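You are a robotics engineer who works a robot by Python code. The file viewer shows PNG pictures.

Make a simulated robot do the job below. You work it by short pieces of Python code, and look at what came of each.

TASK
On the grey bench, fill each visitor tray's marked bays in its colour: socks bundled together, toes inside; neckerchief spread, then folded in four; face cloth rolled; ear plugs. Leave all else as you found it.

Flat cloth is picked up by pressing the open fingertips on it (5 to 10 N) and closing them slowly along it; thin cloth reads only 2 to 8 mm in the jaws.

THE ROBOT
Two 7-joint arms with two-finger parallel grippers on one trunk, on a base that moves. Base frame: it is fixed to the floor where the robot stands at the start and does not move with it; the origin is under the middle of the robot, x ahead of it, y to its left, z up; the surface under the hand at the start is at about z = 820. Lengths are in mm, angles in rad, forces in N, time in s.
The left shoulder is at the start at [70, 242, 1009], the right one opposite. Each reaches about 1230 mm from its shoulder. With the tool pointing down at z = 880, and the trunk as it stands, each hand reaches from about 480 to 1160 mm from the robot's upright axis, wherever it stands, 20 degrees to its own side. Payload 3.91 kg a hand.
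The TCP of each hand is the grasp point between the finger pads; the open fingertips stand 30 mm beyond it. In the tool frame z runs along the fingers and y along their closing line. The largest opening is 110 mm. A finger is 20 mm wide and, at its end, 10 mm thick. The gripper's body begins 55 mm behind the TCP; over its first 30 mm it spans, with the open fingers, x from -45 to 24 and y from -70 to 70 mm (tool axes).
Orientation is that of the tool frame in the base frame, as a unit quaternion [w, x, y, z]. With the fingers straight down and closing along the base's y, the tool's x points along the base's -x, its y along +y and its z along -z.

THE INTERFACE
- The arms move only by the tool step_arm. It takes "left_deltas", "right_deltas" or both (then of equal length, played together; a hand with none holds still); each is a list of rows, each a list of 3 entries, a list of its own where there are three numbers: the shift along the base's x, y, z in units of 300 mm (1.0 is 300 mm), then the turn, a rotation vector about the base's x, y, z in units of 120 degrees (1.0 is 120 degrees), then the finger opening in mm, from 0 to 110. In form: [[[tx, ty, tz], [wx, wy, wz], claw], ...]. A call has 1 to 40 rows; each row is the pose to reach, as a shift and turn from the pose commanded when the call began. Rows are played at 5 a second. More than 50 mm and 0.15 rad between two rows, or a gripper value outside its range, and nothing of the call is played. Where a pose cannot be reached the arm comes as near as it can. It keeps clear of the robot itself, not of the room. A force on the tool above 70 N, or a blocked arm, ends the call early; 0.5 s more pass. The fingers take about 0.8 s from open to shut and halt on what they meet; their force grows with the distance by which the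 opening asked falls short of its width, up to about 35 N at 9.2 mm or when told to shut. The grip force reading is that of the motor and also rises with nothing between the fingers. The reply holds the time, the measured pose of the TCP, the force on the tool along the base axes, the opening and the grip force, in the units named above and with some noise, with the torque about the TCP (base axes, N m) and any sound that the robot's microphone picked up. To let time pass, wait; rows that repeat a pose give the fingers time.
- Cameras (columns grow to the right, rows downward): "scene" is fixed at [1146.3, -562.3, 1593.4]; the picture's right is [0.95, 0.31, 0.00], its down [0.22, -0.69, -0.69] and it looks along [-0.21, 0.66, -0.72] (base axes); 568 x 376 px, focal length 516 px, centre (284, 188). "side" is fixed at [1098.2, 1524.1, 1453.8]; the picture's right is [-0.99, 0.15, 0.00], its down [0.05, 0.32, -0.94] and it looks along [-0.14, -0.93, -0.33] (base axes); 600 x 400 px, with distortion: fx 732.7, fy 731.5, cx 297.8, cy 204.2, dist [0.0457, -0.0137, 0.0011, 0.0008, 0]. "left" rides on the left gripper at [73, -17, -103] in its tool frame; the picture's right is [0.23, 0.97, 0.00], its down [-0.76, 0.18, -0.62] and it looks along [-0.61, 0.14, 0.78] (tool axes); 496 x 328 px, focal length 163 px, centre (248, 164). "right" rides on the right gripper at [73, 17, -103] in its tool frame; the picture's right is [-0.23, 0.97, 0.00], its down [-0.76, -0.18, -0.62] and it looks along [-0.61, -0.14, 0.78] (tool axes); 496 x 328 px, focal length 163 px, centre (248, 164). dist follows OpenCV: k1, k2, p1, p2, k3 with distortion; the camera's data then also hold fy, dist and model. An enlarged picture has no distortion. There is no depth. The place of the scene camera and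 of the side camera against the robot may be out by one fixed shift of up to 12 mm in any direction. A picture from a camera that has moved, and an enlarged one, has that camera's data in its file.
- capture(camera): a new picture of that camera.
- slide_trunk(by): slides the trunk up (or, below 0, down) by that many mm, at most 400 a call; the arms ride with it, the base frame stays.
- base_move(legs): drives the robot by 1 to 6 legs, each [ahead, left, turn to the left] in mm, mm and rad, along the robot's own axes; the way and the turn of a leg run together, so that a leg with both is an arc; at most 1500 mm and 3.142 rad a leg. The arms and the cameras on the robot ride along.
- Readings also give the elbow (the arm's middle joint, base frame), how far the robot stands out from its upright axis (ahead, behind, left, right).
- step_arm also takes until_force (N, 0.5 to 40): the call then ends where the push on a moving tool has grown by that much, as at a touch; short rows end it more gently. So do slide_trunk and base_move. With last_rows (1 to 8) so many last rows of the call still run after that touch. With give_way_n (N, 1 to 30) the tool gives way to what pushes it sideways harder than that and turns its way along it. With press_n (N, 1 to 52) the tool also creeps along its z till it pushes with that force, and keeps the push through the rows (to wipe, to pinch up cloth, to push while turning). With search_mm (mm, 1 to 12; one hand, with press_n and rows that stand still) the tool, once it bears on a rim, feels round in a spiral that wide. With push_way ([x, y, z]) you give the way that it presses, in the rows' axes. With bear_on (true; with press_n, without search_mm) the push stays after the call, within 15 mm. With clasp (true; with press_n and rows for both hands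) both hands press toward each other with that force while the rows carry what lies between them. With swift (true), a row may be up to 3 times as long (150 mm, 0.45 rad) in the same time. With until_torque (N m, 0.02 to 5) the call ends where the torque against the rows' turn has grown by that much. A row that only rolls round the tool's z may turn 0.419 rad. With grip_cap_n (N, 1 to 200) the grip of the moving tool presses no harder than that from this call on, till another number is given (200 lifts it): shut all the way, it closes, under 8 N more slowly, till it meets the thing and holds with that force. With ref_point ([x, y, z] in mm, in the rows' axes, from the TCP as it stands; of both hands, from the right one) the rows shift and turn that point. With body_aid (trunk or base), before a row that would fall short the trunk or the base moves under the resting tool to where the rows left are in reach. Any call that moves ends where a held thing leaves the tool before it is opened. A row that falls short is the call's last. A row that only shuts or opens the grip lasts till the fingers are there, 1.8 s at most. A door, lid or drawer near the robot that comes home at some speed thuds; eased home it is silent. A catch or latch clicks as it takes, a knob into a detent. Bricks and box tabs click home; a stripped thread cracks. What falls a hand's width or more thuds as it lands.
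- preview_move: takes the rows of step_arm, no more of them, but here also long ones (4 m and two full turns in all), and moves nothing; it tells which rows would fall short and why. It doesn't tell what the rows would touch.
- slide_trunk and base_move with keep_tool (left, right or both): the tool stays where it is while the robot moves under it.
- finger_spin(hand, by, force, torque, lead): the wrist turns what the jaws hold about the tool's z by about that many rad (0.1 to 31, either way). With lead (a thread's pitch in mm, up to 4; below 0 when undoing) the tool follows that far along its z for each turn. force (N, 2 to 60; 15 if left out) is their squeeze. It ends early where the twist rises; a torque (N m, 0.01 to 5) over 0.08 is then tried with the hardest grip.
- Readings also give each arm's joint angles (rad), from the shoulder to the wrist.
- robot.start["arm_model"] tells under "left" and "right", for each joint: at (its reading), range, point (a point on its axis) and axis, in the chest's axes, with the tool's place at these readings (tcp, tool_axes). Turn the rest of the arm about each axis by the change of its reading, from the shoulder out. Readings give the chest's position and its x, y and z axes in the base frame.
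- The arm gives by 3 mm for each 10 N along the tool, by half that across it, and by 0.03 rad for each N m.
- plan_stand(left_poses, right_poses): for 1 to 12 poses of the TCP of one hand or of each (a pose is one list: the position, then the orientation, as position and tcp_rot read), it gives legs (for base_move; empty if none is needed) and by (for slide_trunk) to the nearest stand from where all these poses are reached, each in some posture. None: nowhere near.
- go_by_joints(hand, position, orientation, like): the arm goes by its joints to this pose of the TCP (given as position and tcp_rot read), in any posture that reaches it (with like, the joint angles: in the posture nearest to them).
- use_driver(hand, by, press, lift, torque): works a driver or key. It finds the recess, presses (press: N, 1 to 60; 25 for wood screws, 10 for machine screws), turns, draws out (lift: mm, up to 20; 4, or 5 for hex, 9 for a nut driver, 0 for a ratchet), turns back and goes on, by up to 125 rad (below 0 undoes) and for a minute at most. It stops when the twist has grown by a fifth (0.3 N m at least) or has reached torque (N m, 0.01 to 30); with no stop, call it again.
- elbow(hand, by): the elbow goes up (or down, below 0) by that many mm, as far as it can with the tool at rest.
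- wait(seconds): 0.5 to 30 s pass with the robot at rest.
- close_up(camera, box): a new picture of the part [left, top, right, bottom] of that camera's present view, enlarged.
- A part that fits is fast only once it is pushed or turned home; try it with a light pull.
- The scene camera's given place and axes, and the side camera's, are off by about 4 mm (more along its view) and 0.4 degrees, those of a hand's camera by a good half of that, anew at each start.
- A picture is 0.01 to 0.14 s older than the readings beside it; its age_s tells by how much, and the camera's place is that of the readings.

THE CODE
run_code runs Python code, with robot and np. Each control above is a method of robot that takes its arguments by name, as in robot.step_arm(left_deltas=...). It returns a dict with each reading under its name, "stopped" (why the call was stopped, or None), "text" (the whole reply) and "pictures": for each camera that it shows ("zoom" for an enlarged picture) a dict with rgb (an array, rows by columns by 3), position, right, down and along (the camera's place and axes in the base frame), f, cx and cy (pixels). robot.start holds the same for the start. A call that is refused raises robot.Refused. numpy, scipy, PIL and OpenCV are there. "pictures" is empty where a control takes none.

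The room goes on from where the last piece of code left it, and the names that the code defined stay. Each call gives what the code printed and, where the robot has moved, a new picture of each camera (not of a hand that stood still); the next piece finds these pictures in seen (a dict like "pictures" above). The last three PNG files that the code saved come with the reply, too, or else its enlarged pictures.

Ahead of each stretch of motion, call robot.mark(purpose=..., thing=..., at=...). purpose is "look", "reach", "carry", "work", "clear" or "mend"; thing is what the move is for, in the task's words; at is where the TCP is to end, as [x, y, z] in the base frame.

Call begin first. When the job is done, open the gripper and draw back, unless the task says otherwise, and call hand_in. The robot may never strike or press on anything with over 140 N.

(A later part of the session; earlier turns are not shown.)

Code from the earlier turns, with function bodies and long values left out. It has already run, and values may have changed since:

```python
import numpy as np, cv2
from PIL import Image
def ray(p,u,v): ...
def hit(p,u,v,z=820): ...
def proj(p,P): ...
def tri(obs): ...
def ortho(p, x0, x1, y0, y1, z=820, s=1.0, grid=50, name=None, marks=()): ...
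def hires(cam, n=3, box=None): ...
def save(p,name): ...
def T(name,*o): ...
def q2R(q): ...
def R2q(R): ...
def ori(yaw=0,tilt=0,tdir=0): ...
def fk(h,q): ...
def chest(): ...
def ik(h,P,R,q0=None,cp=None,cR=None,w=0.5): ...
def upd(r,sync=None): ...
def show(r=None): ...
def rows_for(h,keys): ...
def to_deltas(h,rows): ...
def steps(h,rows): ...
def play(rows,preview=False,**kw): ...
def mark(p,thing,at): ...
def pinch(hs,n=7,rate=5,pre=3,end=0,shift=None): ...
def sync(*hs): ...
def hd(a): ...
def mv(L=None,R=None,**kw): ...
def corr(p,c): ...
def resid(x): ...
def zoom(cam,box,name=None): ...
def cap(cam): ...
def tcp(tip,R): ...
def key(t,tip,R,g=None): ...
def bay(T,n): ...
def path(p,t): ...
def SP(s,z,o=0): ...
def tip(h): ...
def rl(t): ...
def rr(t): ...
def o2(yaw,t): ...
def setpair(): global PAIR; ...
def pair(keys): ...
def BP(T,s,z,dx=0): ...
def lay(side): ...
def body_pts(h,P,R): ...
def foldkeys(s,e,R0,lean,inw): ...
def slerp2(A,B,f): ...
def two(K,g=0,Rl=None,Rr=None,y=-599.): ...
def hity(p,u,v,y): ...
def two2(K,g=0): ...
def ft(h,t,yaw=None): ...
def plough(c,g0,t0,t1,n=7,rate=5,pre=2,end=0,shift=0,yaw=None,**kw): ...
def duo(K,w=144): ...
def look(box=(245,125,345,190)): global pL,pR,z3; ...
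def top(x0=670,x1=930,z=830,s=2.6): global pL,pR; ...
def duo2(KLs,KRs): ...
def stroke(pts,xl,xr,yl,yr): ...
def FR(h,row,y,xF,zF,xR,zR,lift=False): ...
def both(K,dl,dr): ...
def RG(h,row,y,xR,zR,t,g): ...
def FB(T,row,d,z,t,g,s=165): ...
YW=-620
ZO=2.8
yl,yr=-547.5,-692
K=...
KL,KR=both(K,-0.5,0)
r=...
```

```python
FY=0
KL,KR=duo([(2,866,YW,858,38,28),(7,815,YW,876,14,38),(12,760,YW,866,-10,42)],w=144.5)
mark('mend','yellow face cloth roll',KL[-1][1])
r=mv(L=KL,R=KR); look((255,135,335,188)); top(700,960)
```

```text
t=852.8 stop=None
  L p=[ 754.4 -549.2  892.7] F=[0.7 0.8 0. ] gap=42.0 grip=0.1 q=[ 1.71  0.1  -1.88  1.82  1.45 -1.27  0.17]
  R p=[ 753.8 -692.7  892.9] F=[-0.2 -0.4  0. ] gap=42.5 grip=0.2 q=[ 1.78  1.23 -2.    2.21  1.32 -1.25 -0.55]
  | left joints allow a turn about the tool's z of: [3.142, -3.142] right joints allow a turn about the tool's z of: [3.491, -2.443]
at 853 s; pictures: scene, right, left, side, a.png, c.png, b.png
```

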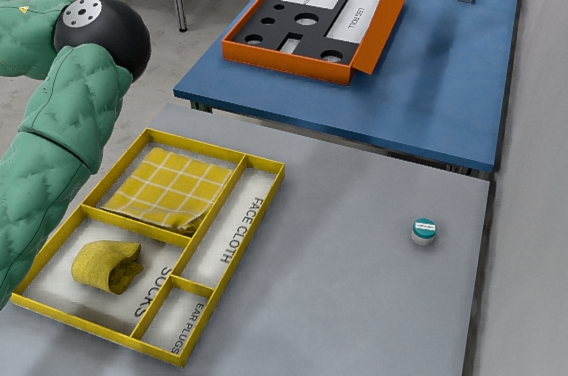

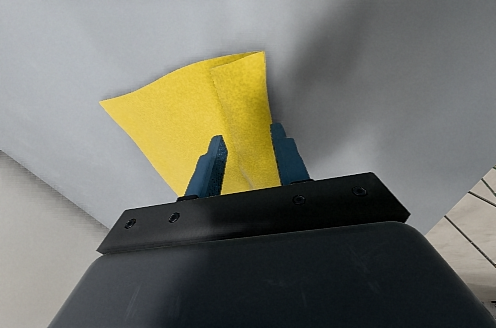

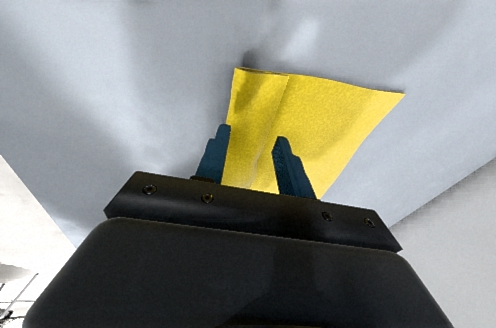

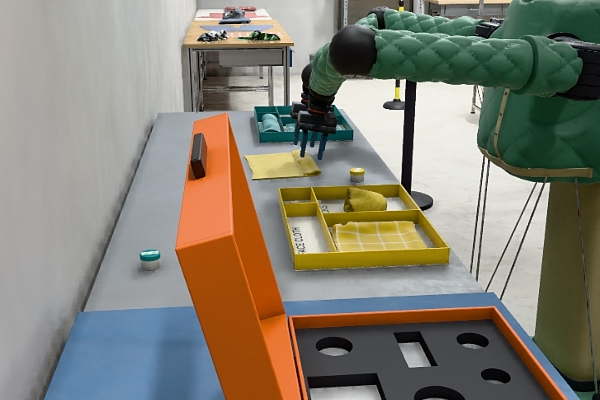

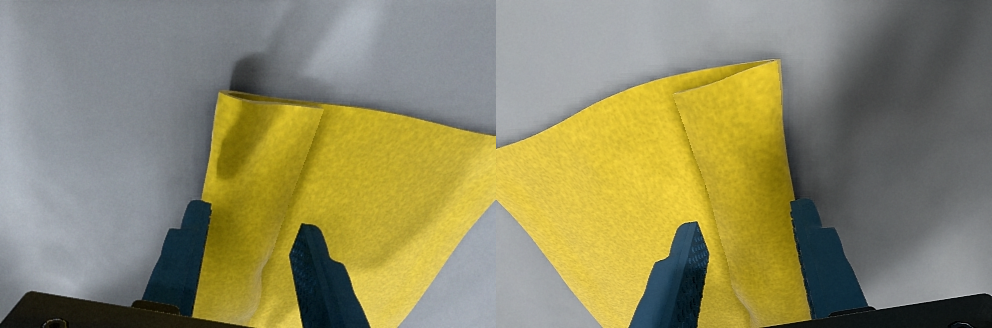

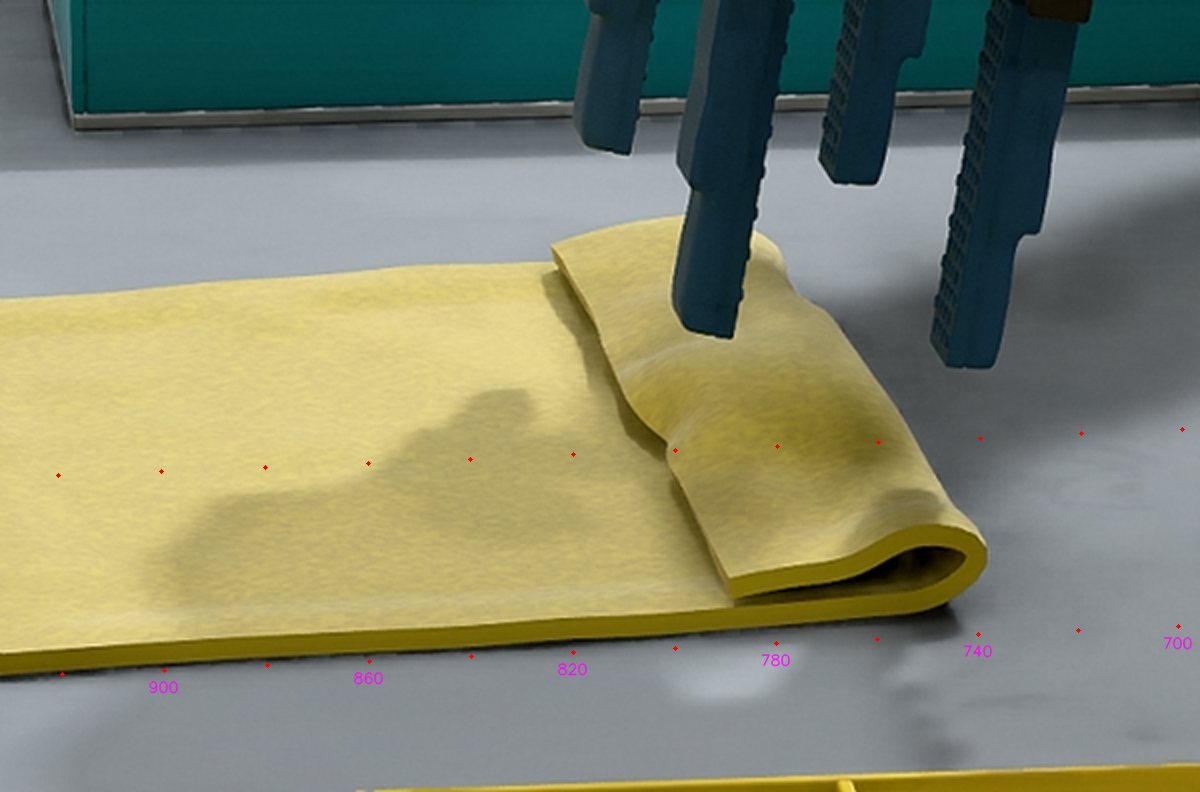

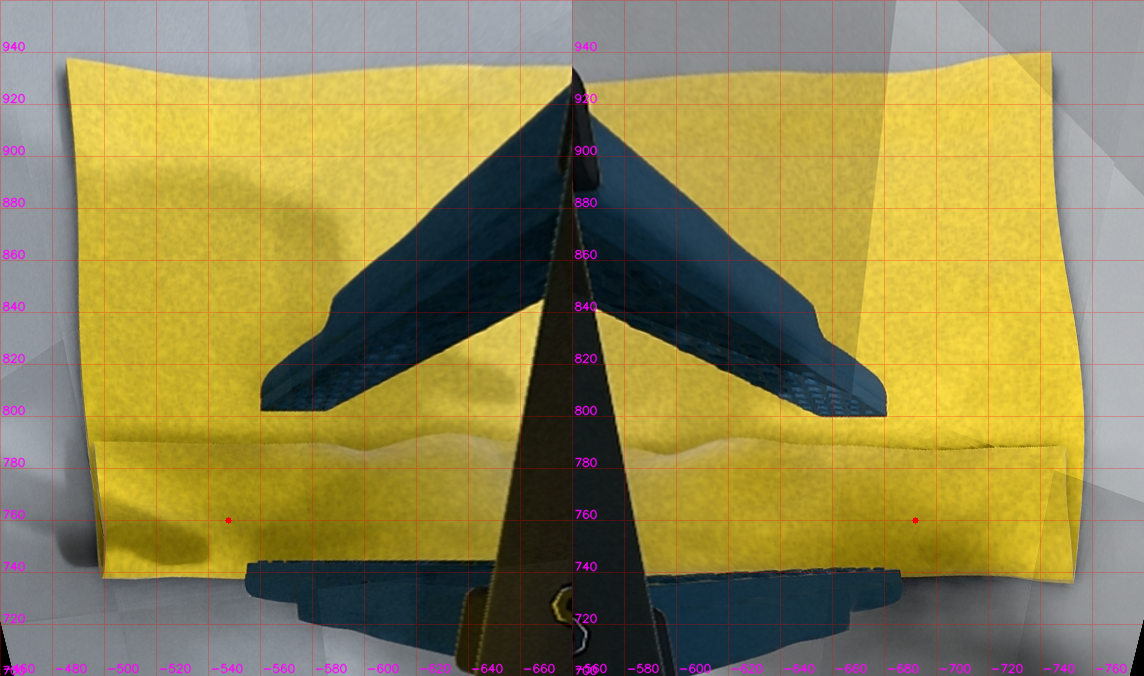

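```python
print(tip('left'),tip('right'),YW,FY,ZO,yl,yr)
look((255,135,335,188))
```

```text
[ 760.   -547.75  866.  ] [ 760.   -692.25  866.  ] -620 0 2.8 -547.5 -692
at 853 s; pictures: a.png, c.png
```

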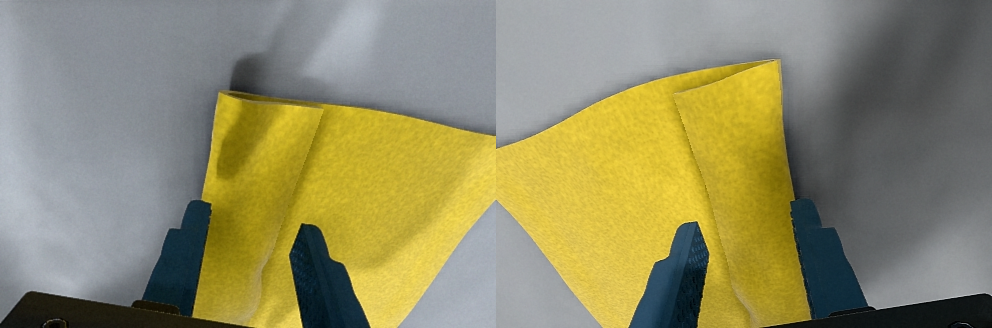

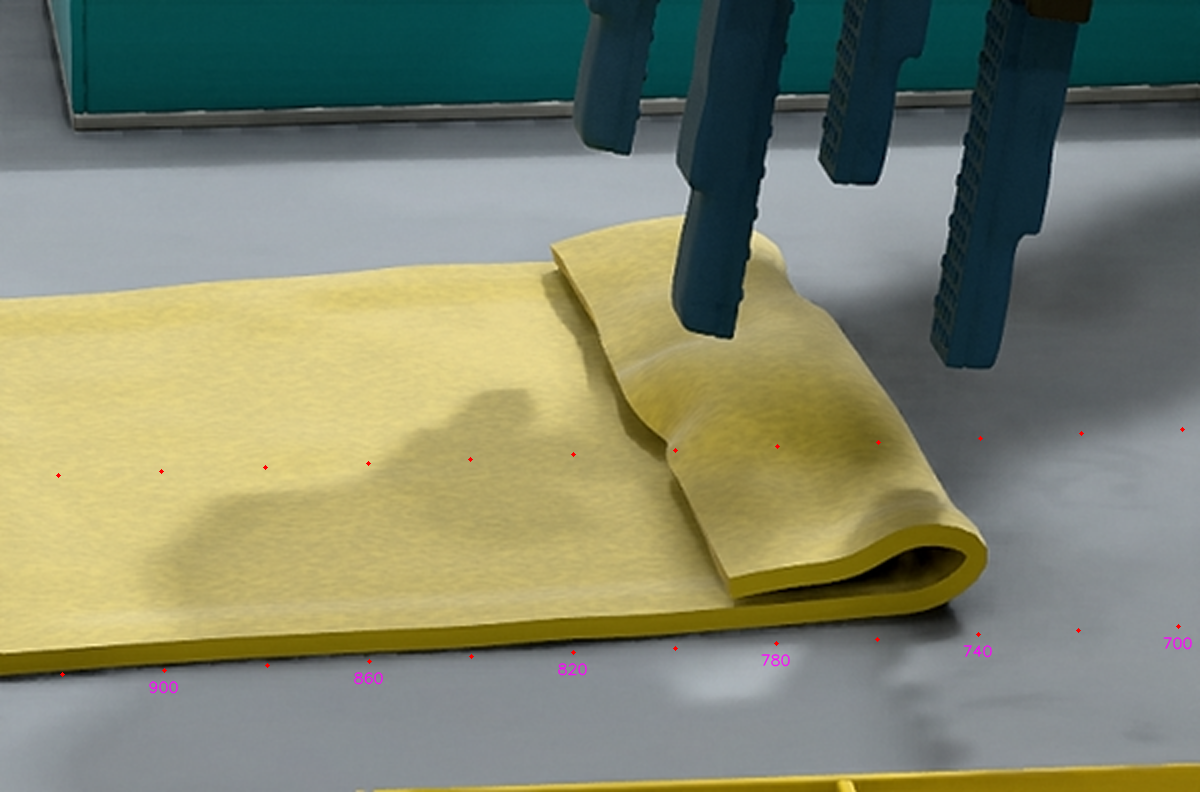

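```python
top(690,950,z=828)
```

```text
at 853 s; pictures: b.png
```

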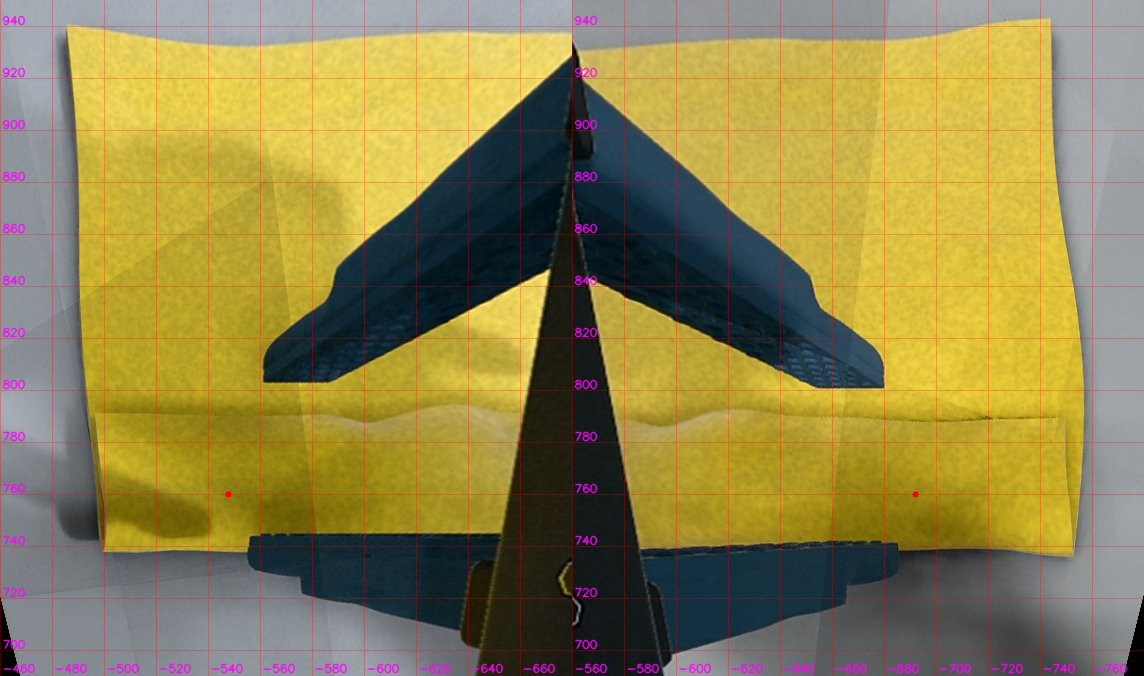

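```python
xr=738
mark('work','yellow face cloth',[746,YW,860])
L,R=duo([(3,xr+16.5,YW,840,-12,42),(5,xr+16,YW,828,-12,42),(6,xr+16,YW,827,-12,42),(13,xr+8.5,YW,830,-12,13),(15,xr+8,YW,830.5,-12,0),(17,xr+8,YW,830.5,-12,0)],w=144.5)
r=mv(L=L,R=R)
look((255,135,335,188))
```

```text
t=862.1 stop=None
  L p=[ 739.4 -549.7  857.1] F=[0.6 0.6 0.4] gap=8.4 grip=8.1 q=[ 1.68  0.08 -1.92  1.84  1.36 -1.25  0.24]
  R p=[ 739.2 -693.2  857.4] F=[0.1 0.2 1.2] gap=8.4 grip=6.9 q=[ 1.72  1.25 -2.02  2.23  1.22 -1.19 -0.5 ]
  | left joints allow a turn about the tool's z of: [3.142, -3.142] right joints allow a turn about the tool's z of: [3.491, -2.443]
at 862 s; pictures: scene, right, left, side, a.png, c.png
```

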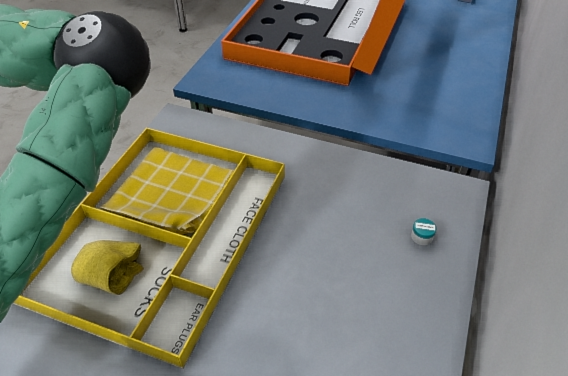

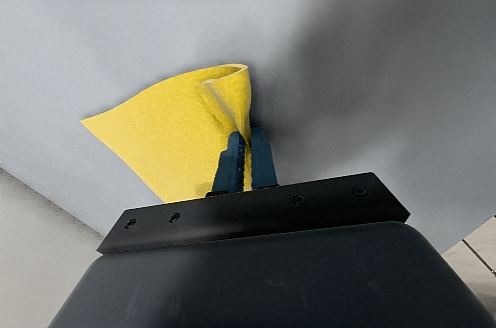

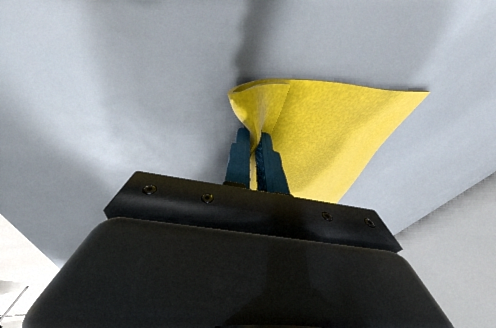

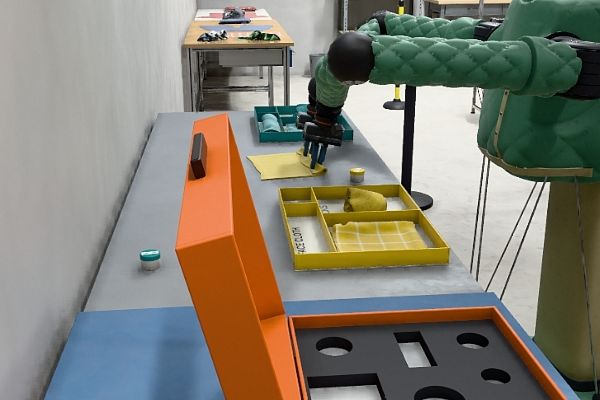

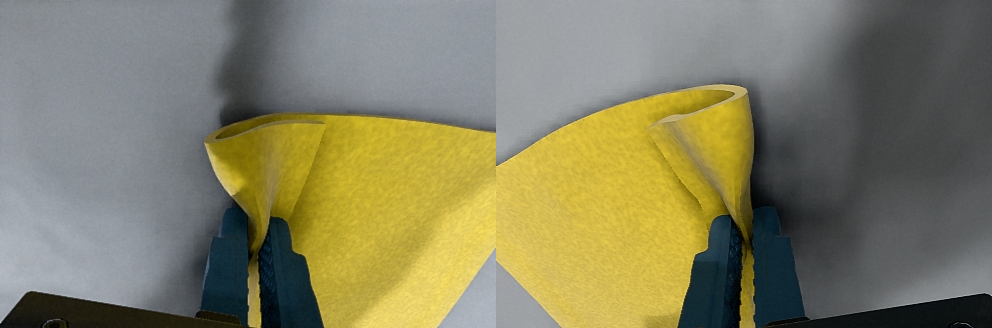

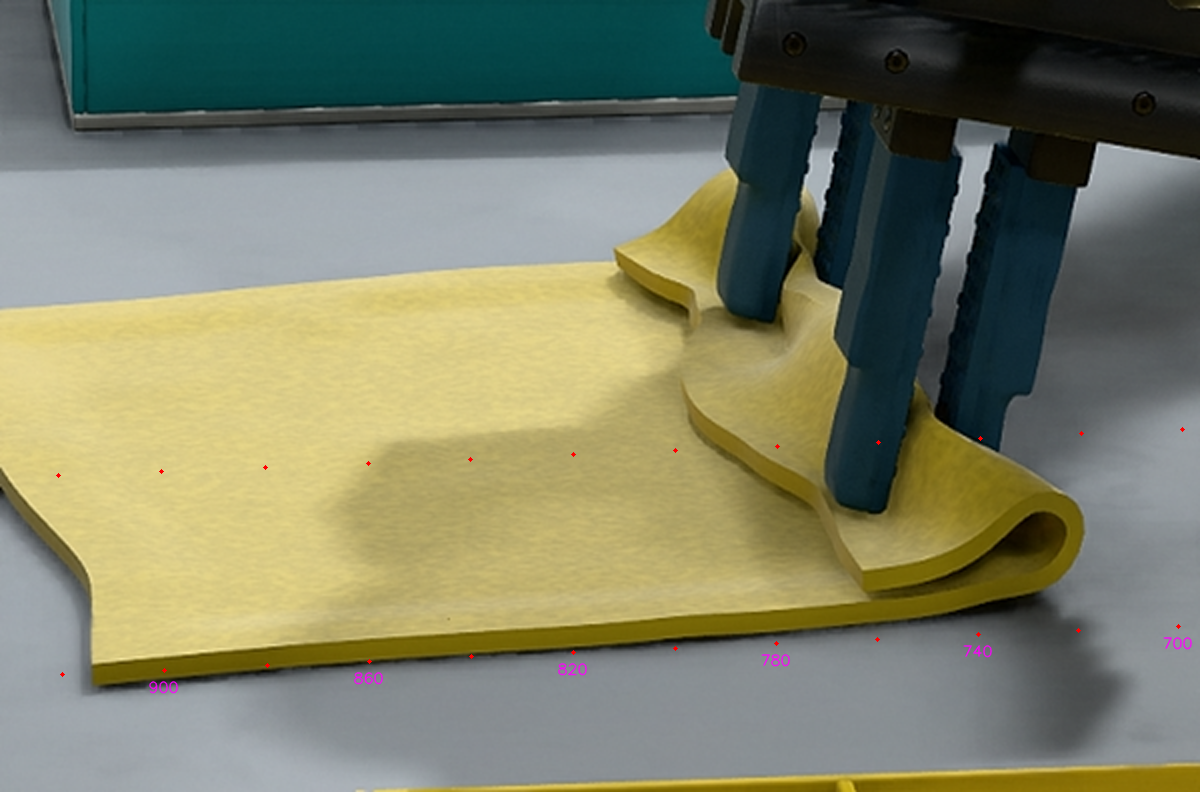

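```python
x0=746
mark('work','yellow face cloth',[x0+64,YW,874])
L,R=duo([(3,x0+2,YW,850,-2,0),(7,x0+12,YW,872,20,0),(11,x0+32,YW,868,44,0),(14,x0+40,YW,856,52,0)],w=144.5)
r=mv(L=L,R=R)
look((255,135,335,188))
```

```text
t=865.5 stop=None
  L p=[ 809.7 -549.   871.6] F=[0.1 0.2 0.1] gap=8.4 grip=7.3 q=[ 1.41  0.03 -1.67  1.2   2.28 -1.77 -0.38]
  R p=[ 808.9 -692.4  871.8] F=[-0.6  0.  -0.7] gap=4.6 grip=34.6 q=[ 1.66  0.87 -2.03  1.59  2.19 -1.88 -0.88]
  | left joints allow a turn about the tool's z of: [2.618, -3.665] right joints allow a turn about the tool's z of: [4.014, -2.094]
at 866 s; pictures: scene, right, left, side, a.png, c.png
```

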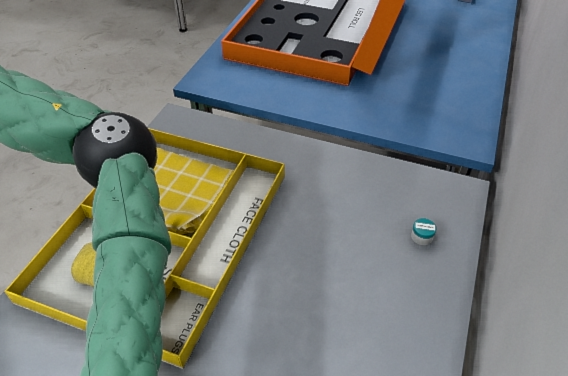

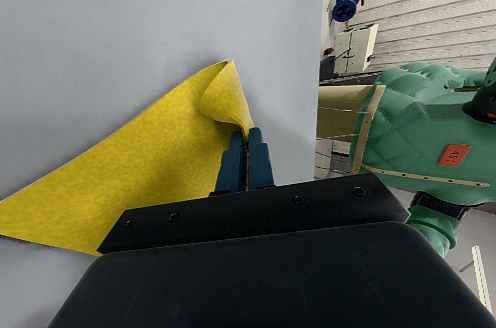

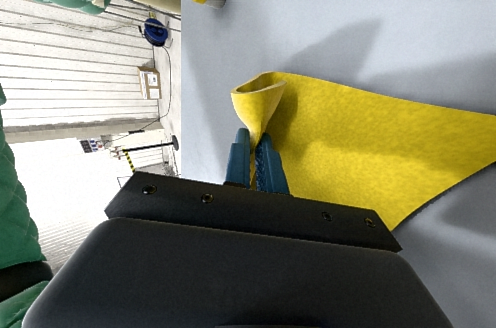

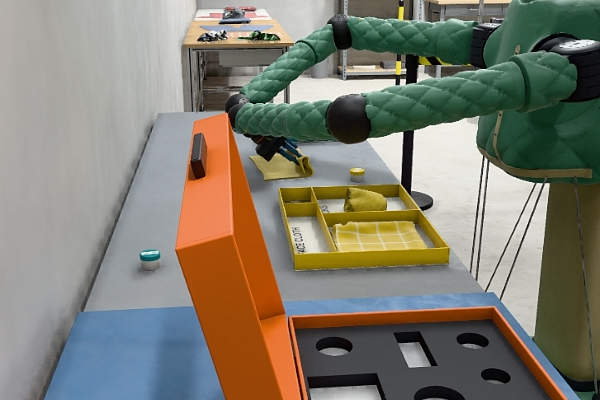

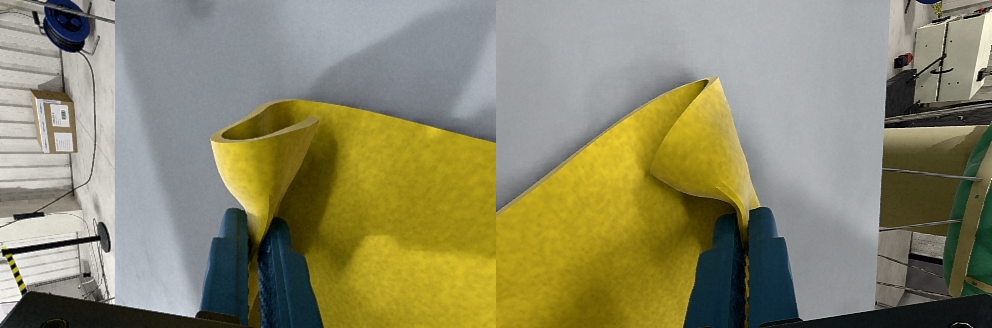

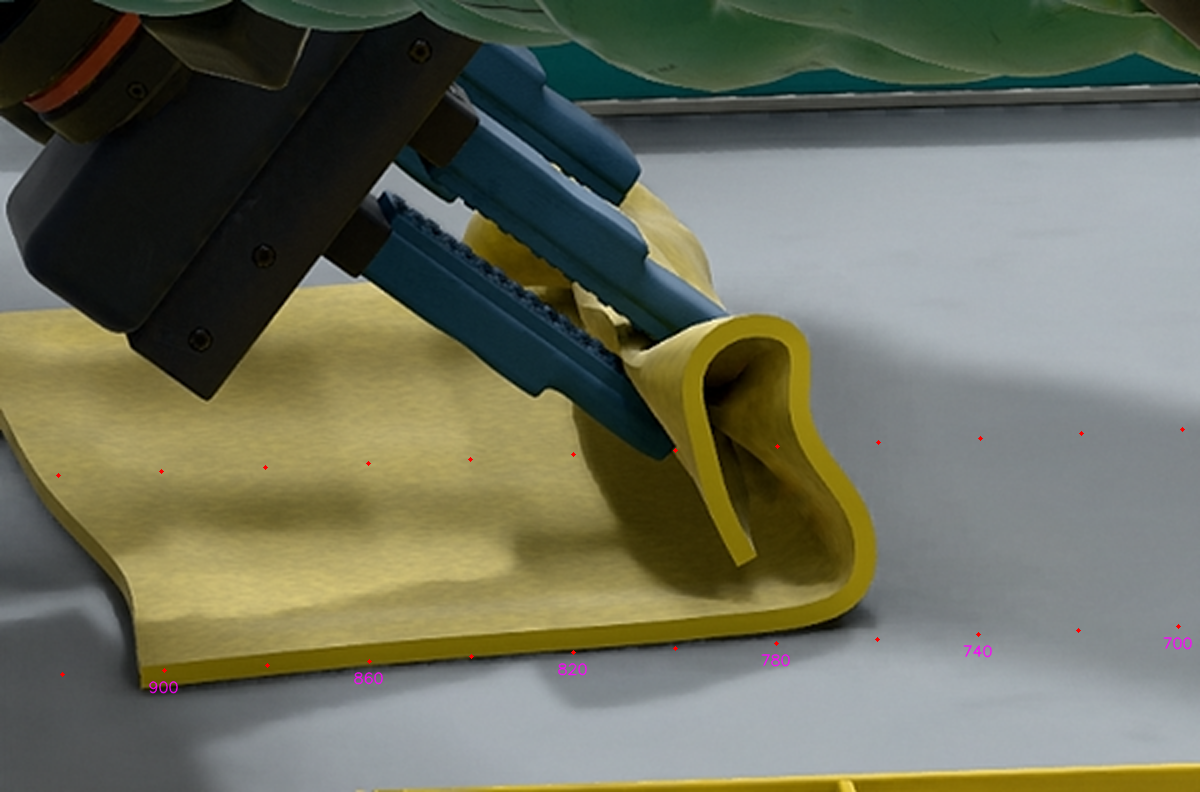

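```python
z1=zoom('right',[175,45,295,145]); Image.fromarray(z1['rgb']).resize((992,int(992*z1['rgb'].shape[0]/z1['rgb'].shape[1])),Image.BICUBIC).save('a.png')
z2=zoom('side',[280,140,320,180]); Image.fromarray(z2['rgb']).resize((900,int(900*z2['rgb'].shape[0]/z2['rgb'].shape[1])),Image.BICUBIC).save('b.png')
print(z1['position'],z1['along'])
```

```text
[ 880.25 -766.36  950.99] [-0.52  0.61 -0.59]
at 866 s; pictures: a.png, b.png
```

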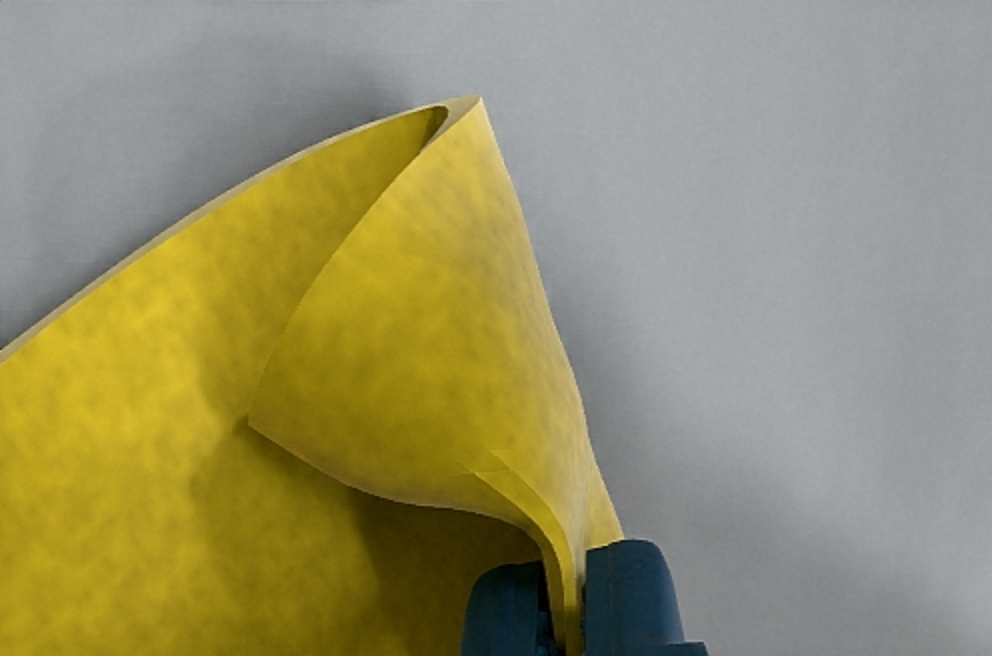

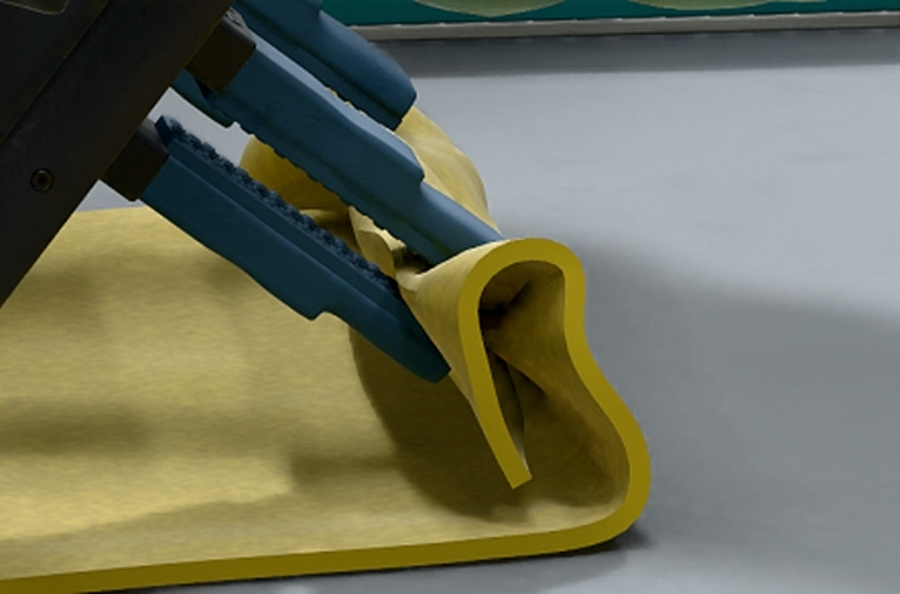

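```python
def big(cam,box,w=992):
    z=zoom(cam,box); im=z['rgb']; return np.array(Image.fromarray(im).resize((w,int(w*im.shape[0]/im.shape[1])),Image.BICUBIC)),z
a,za=big('right',[205,105,285,200],600); b,zb=big('left',[215,105,295,200],600)
h=min(a.shape[0],b.shape[0])
g=lambda im:(255*(im/255.)**0.7).astype(np.uint8)
Image.fromarray(np.hstack([g(b[:h]),g(a[:h])])).save('a.png')
c,zc=big('side',[286,146,310,168],900); Image.fromarray(g(c)).save('b.png')
```

```text
at 866 s; pictures: a.png, b.png
```

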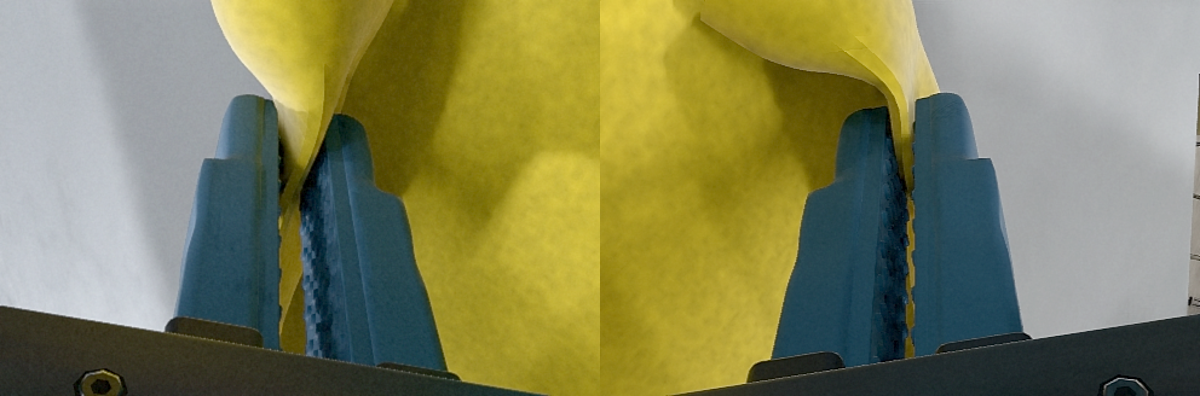

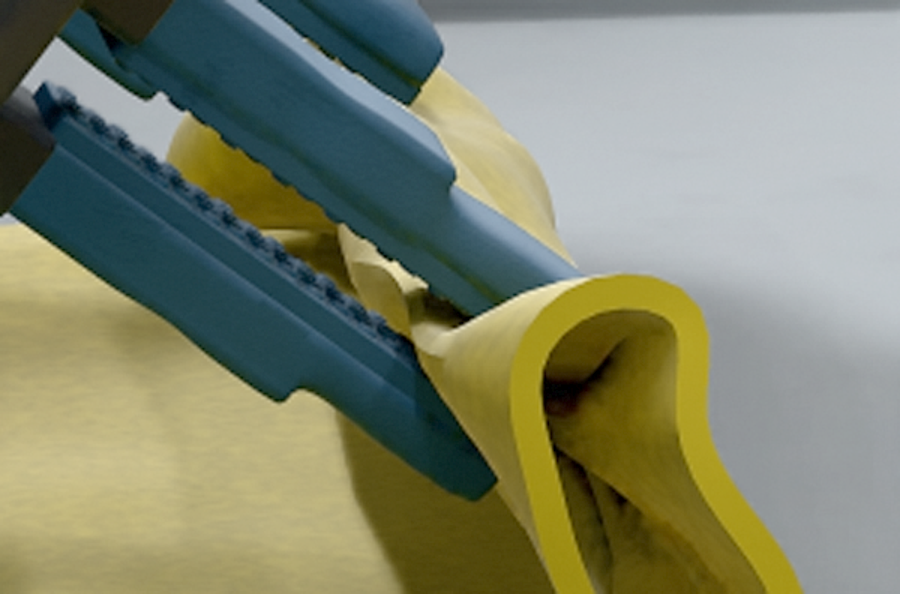

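```python
s1=z1['rgb'].shape[1]/992; sc=zc['rgb'].shape[1]/900
print(z1['rgb'].shape,zc['rgb'].shape)
for uv in [(168,160),(240,228),(340,230),(195,115)]:
    print(uv,[np.round(hity(zc,uv[0]*sc,uv[1]*sc,y),1) for y in (-720,-750)])
for uv in [(250,420),(480,97),(400,500),(330,260)]:
    print(uv,[np.round(hit(z1,uv[0]*s1,uv[1]*s1,z),1) for z in (825,840,855,865)])
```

```text
(328, 496, 3) (396, 600, 3)
(168, 160) [array([ 811.2, -720. ,  842. ]), array([ 807.3, -750. ,  834. ])]
(240, 228) [array([ 801.3, -720. ,  832. ]), array([ 797.3, -750. ,  823.8])]
(340, 230) [array([ 787.5, -720. ,  831.1]), array([ 783.2, -750. ,  822.9])]
(195, 115) [array([ 807.5, -720. ,  848.2]), array([ 803.5, -750. ,  840.3])]
(250, 420) [array([ 806.1, -727.2,  825. ]), array([ 814.9, -731.8,  840. ]), array([ 823.8, -736.5,  855. ]), array([ 829.6, -739.6,  865. ])]
(480, 97) [array([ 750.5, -750.4,  825. ]), array([ 766. , -752.3,  840. ]), array([ 781.4, -754.2,  855. ]), array([ 791.7, -755.5,  865. ])]
(400, 500) [array([ 787.9, -706.7,  825. ]), array([ 798.9, -713.8,  840. ]), array([ 809.9, -720.9,  855. ]), array([ 817.3, -725.7,  865. ])]
(330, 260) [array([ 785.4, -739.9,  825. ]), array([ 796.7, -743. ,  840. ]), array([ 808. , -746.2,  855. ]), array([ 815.5, -748.3,  865. ])]
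at 866 s; pictures: none, as the robot has not moved
```

```python
mark('work','yellow face cloth',[x0+80,YW,856])
L,R=duo([(3,x0+45,YW,846,54,0),(6,x0+55,YW,839,55,0),(7,x0+55,YW,839,55,0)],w=144.5)
r=mv(L=L,R=R)
look((265,138,325,184))
```

```text
t=867.4 stop=None
  L p=[ 825.7 -549.6  853.1] F=[-0.2  0.5  1.6] gap=8.4 grip=7.4 q=[ 1.37 -0.   -1.67  1.1   2.29 -1.82 -0.43]
  R p=[ 825.3 -692.8  852.9] F=[-0.7 -0.1 -0.2] gap=4.6 grip=34.8 q=[ 1.62  0.82 -2.04  1.51  2.2  -1.91 -0.92]
  | left joints allow a turn about the tool's z of: [2.618, -3.665] right joints allow a turn about the tool's z of: [4.014, -2.094]
at 867 s; pictures: scene, right, left, side, a.png, c.png
```

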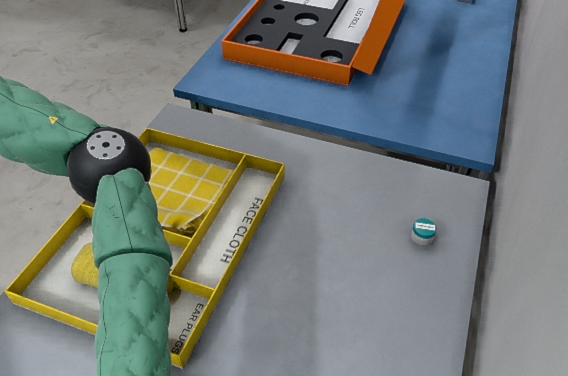

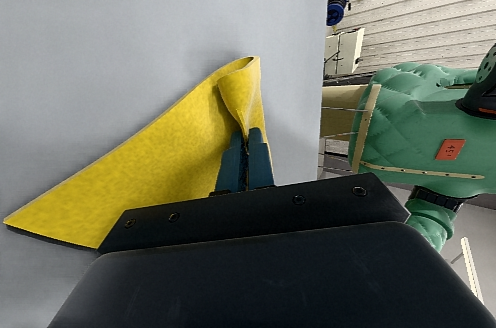

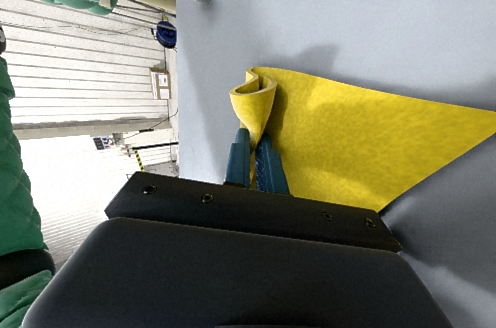

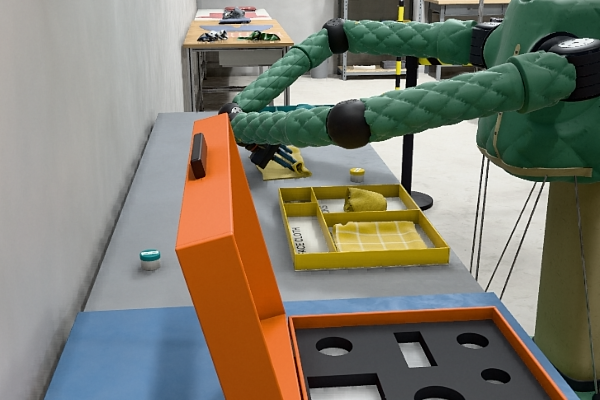

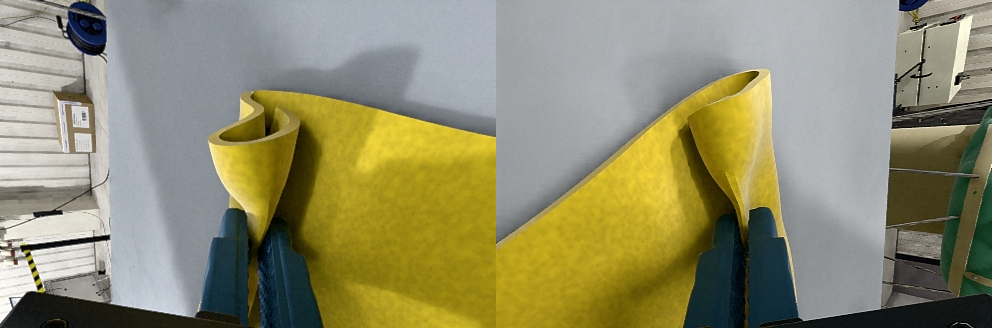

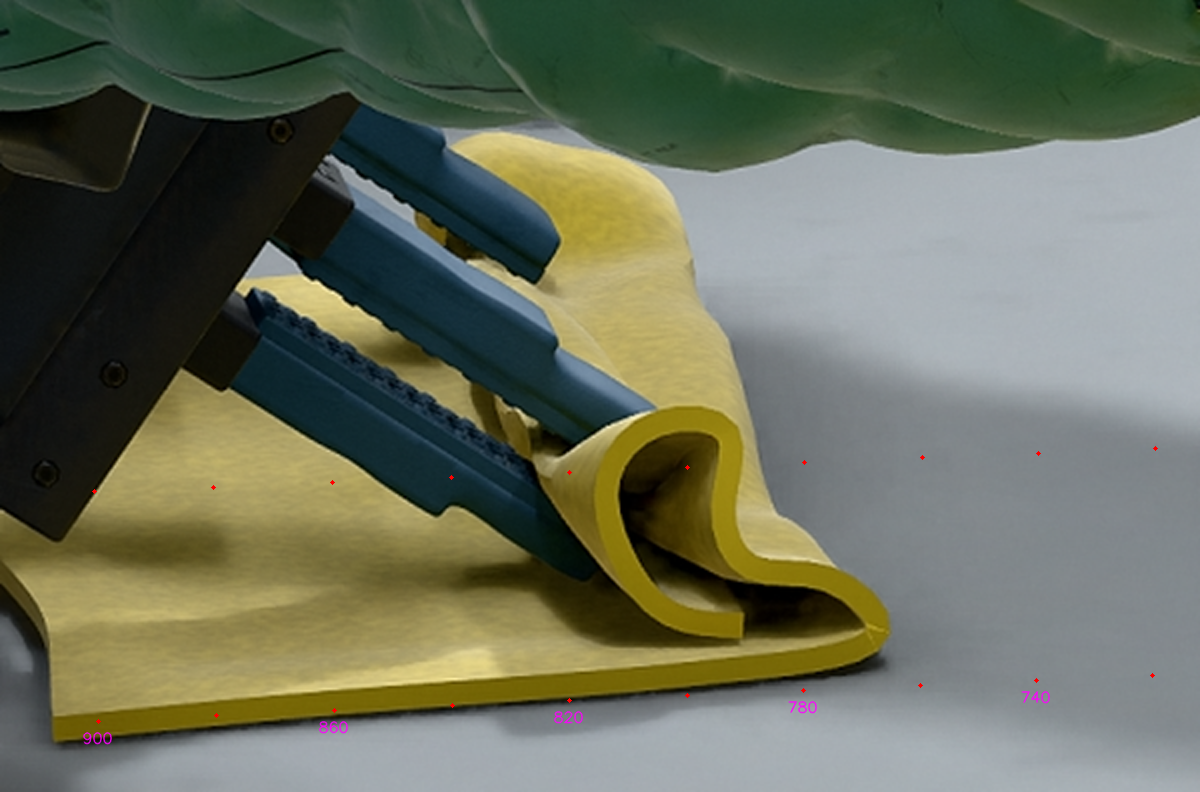

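```python
x1=x0+64
mark('work','yellow face cloth',[x1+24,YW,856])
L,R=duo([(3,x1,YW,838.5,55,0),(4,x1,YW,838.5,55,0)],w=144.5)
r=mv(L=L,R=R)
look((265,138,325,184))
```

```text
t=868.4 stop=None
  L p=[ 834.3 -549.5  852.9] F=[-0.1  0.   2.2] gap=8.4 grip=7.3 q=[ 1.37 -0.01 -1.67  1.07  2.29 -1.83 -0.44]
  R p=[ 834.1 -692.6  852.4] F=[-0.5 -0.3 -0.4] gap=4.6 grip=34.5 q=[ 1.62  0.81 -2.04  1.48  2.2  -1.92 -0.93]
  | left joints allow a turn about the tool's z of: [2.618, -3.665] right joints allow a turn about the tool's z of: [4.189, -2.094]
at 868 s; pictures: scene, right, left, side, a.png, c.png
```

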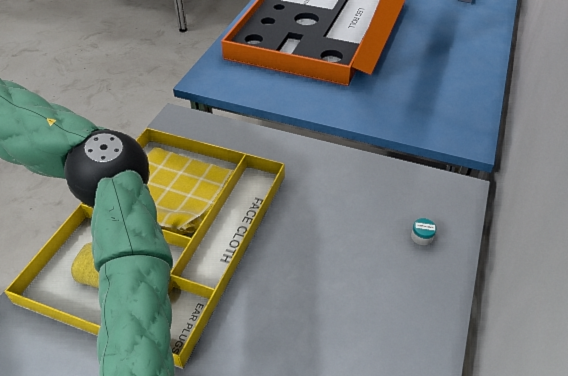

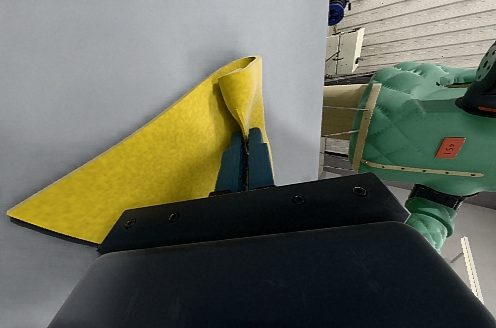

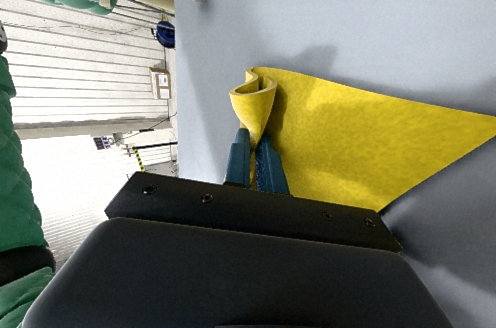

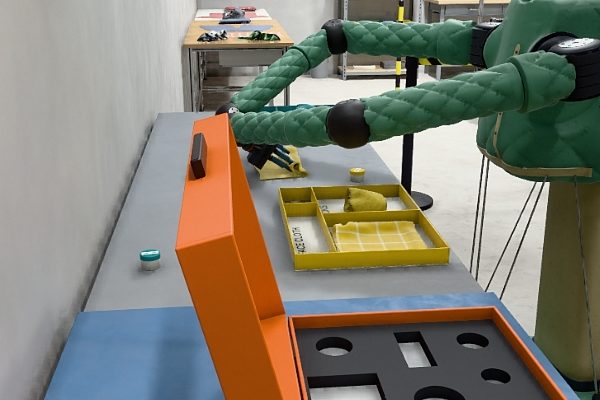

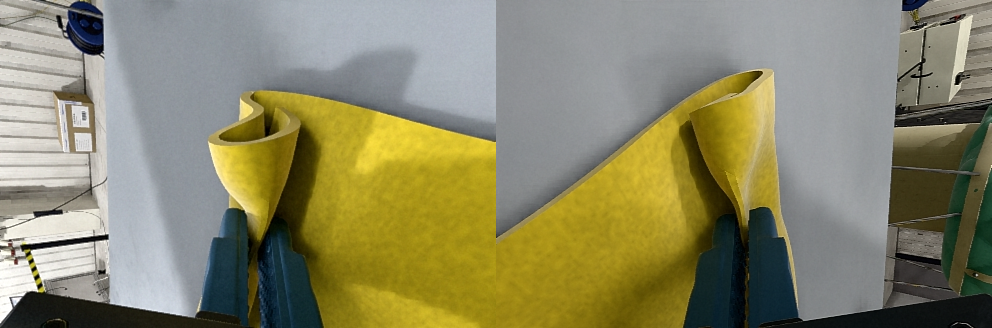

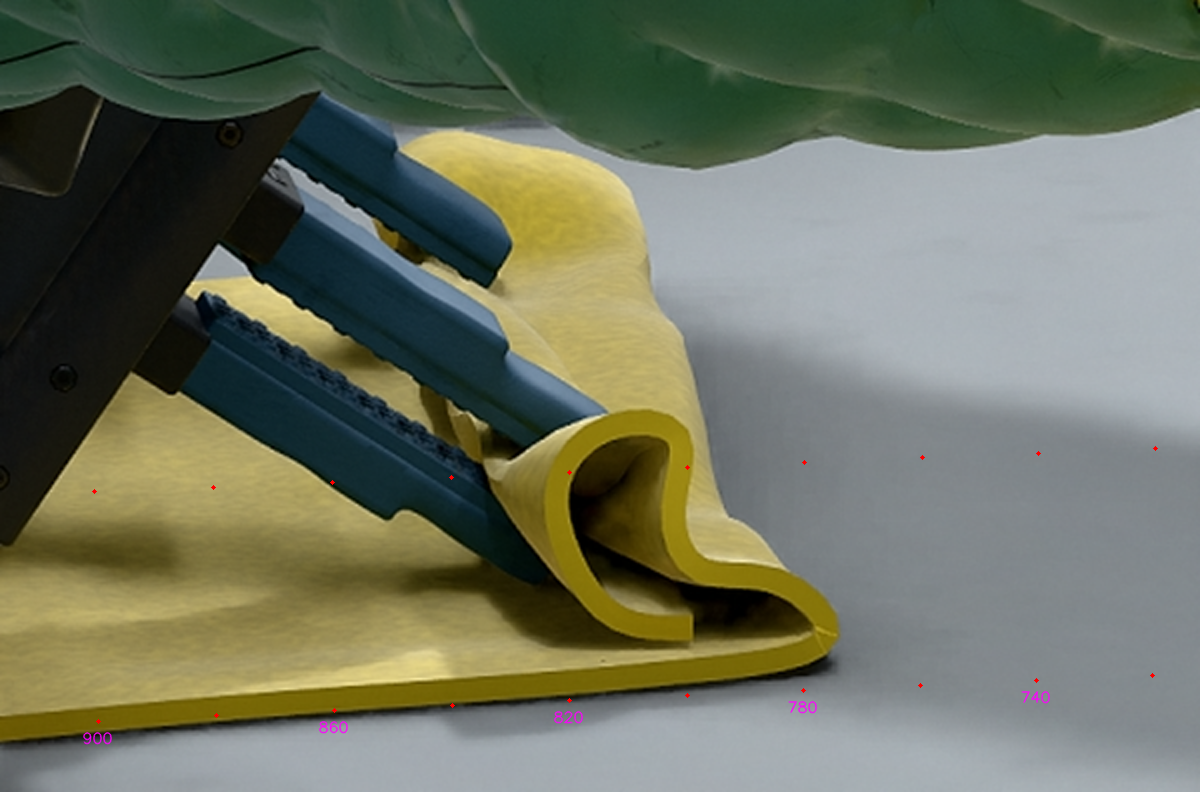

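```python
mark('clear','yellow face cloth',[x1+48,YW,910])
L,R=duo([(3,x1-2,YW,843,55,18),(5,x1-2,YW,845,55,22),(9,x1+32,YW,860,53,24),(12,x1+34,YW,886,32,50),(17,x1-5,YW,886,0,70)],w=144.5)
r=mv(L=L,R=R)
look((265,138,325,184)); top(720,950,z=835)
```

```text
t=872.5 stop=None
  L p=[ 804.9 -548.8  912.5] F=[0.4 0.5 0.2] gap=70.3 grip=0.0 q=[ 1.69  0.11 -1.83  1.66  1.66 -1.31 -0.06]
  R p=[ 804.5 -692.8  913.4] F=[-0.4 -0.5  0.2] gap=70.3 grip=0.1 q=[ 1.8   1.13 -1.98  2.03  1.57 -1.35 -0.67]
  | left joints allow a turn about the tool's z of: [2.793, -3.142] right joints allow a turn about the tool's z of: [3.665, -2.269]
at 873 s; pictures: scene, right, left, side, a.png, c.png, b.png
```

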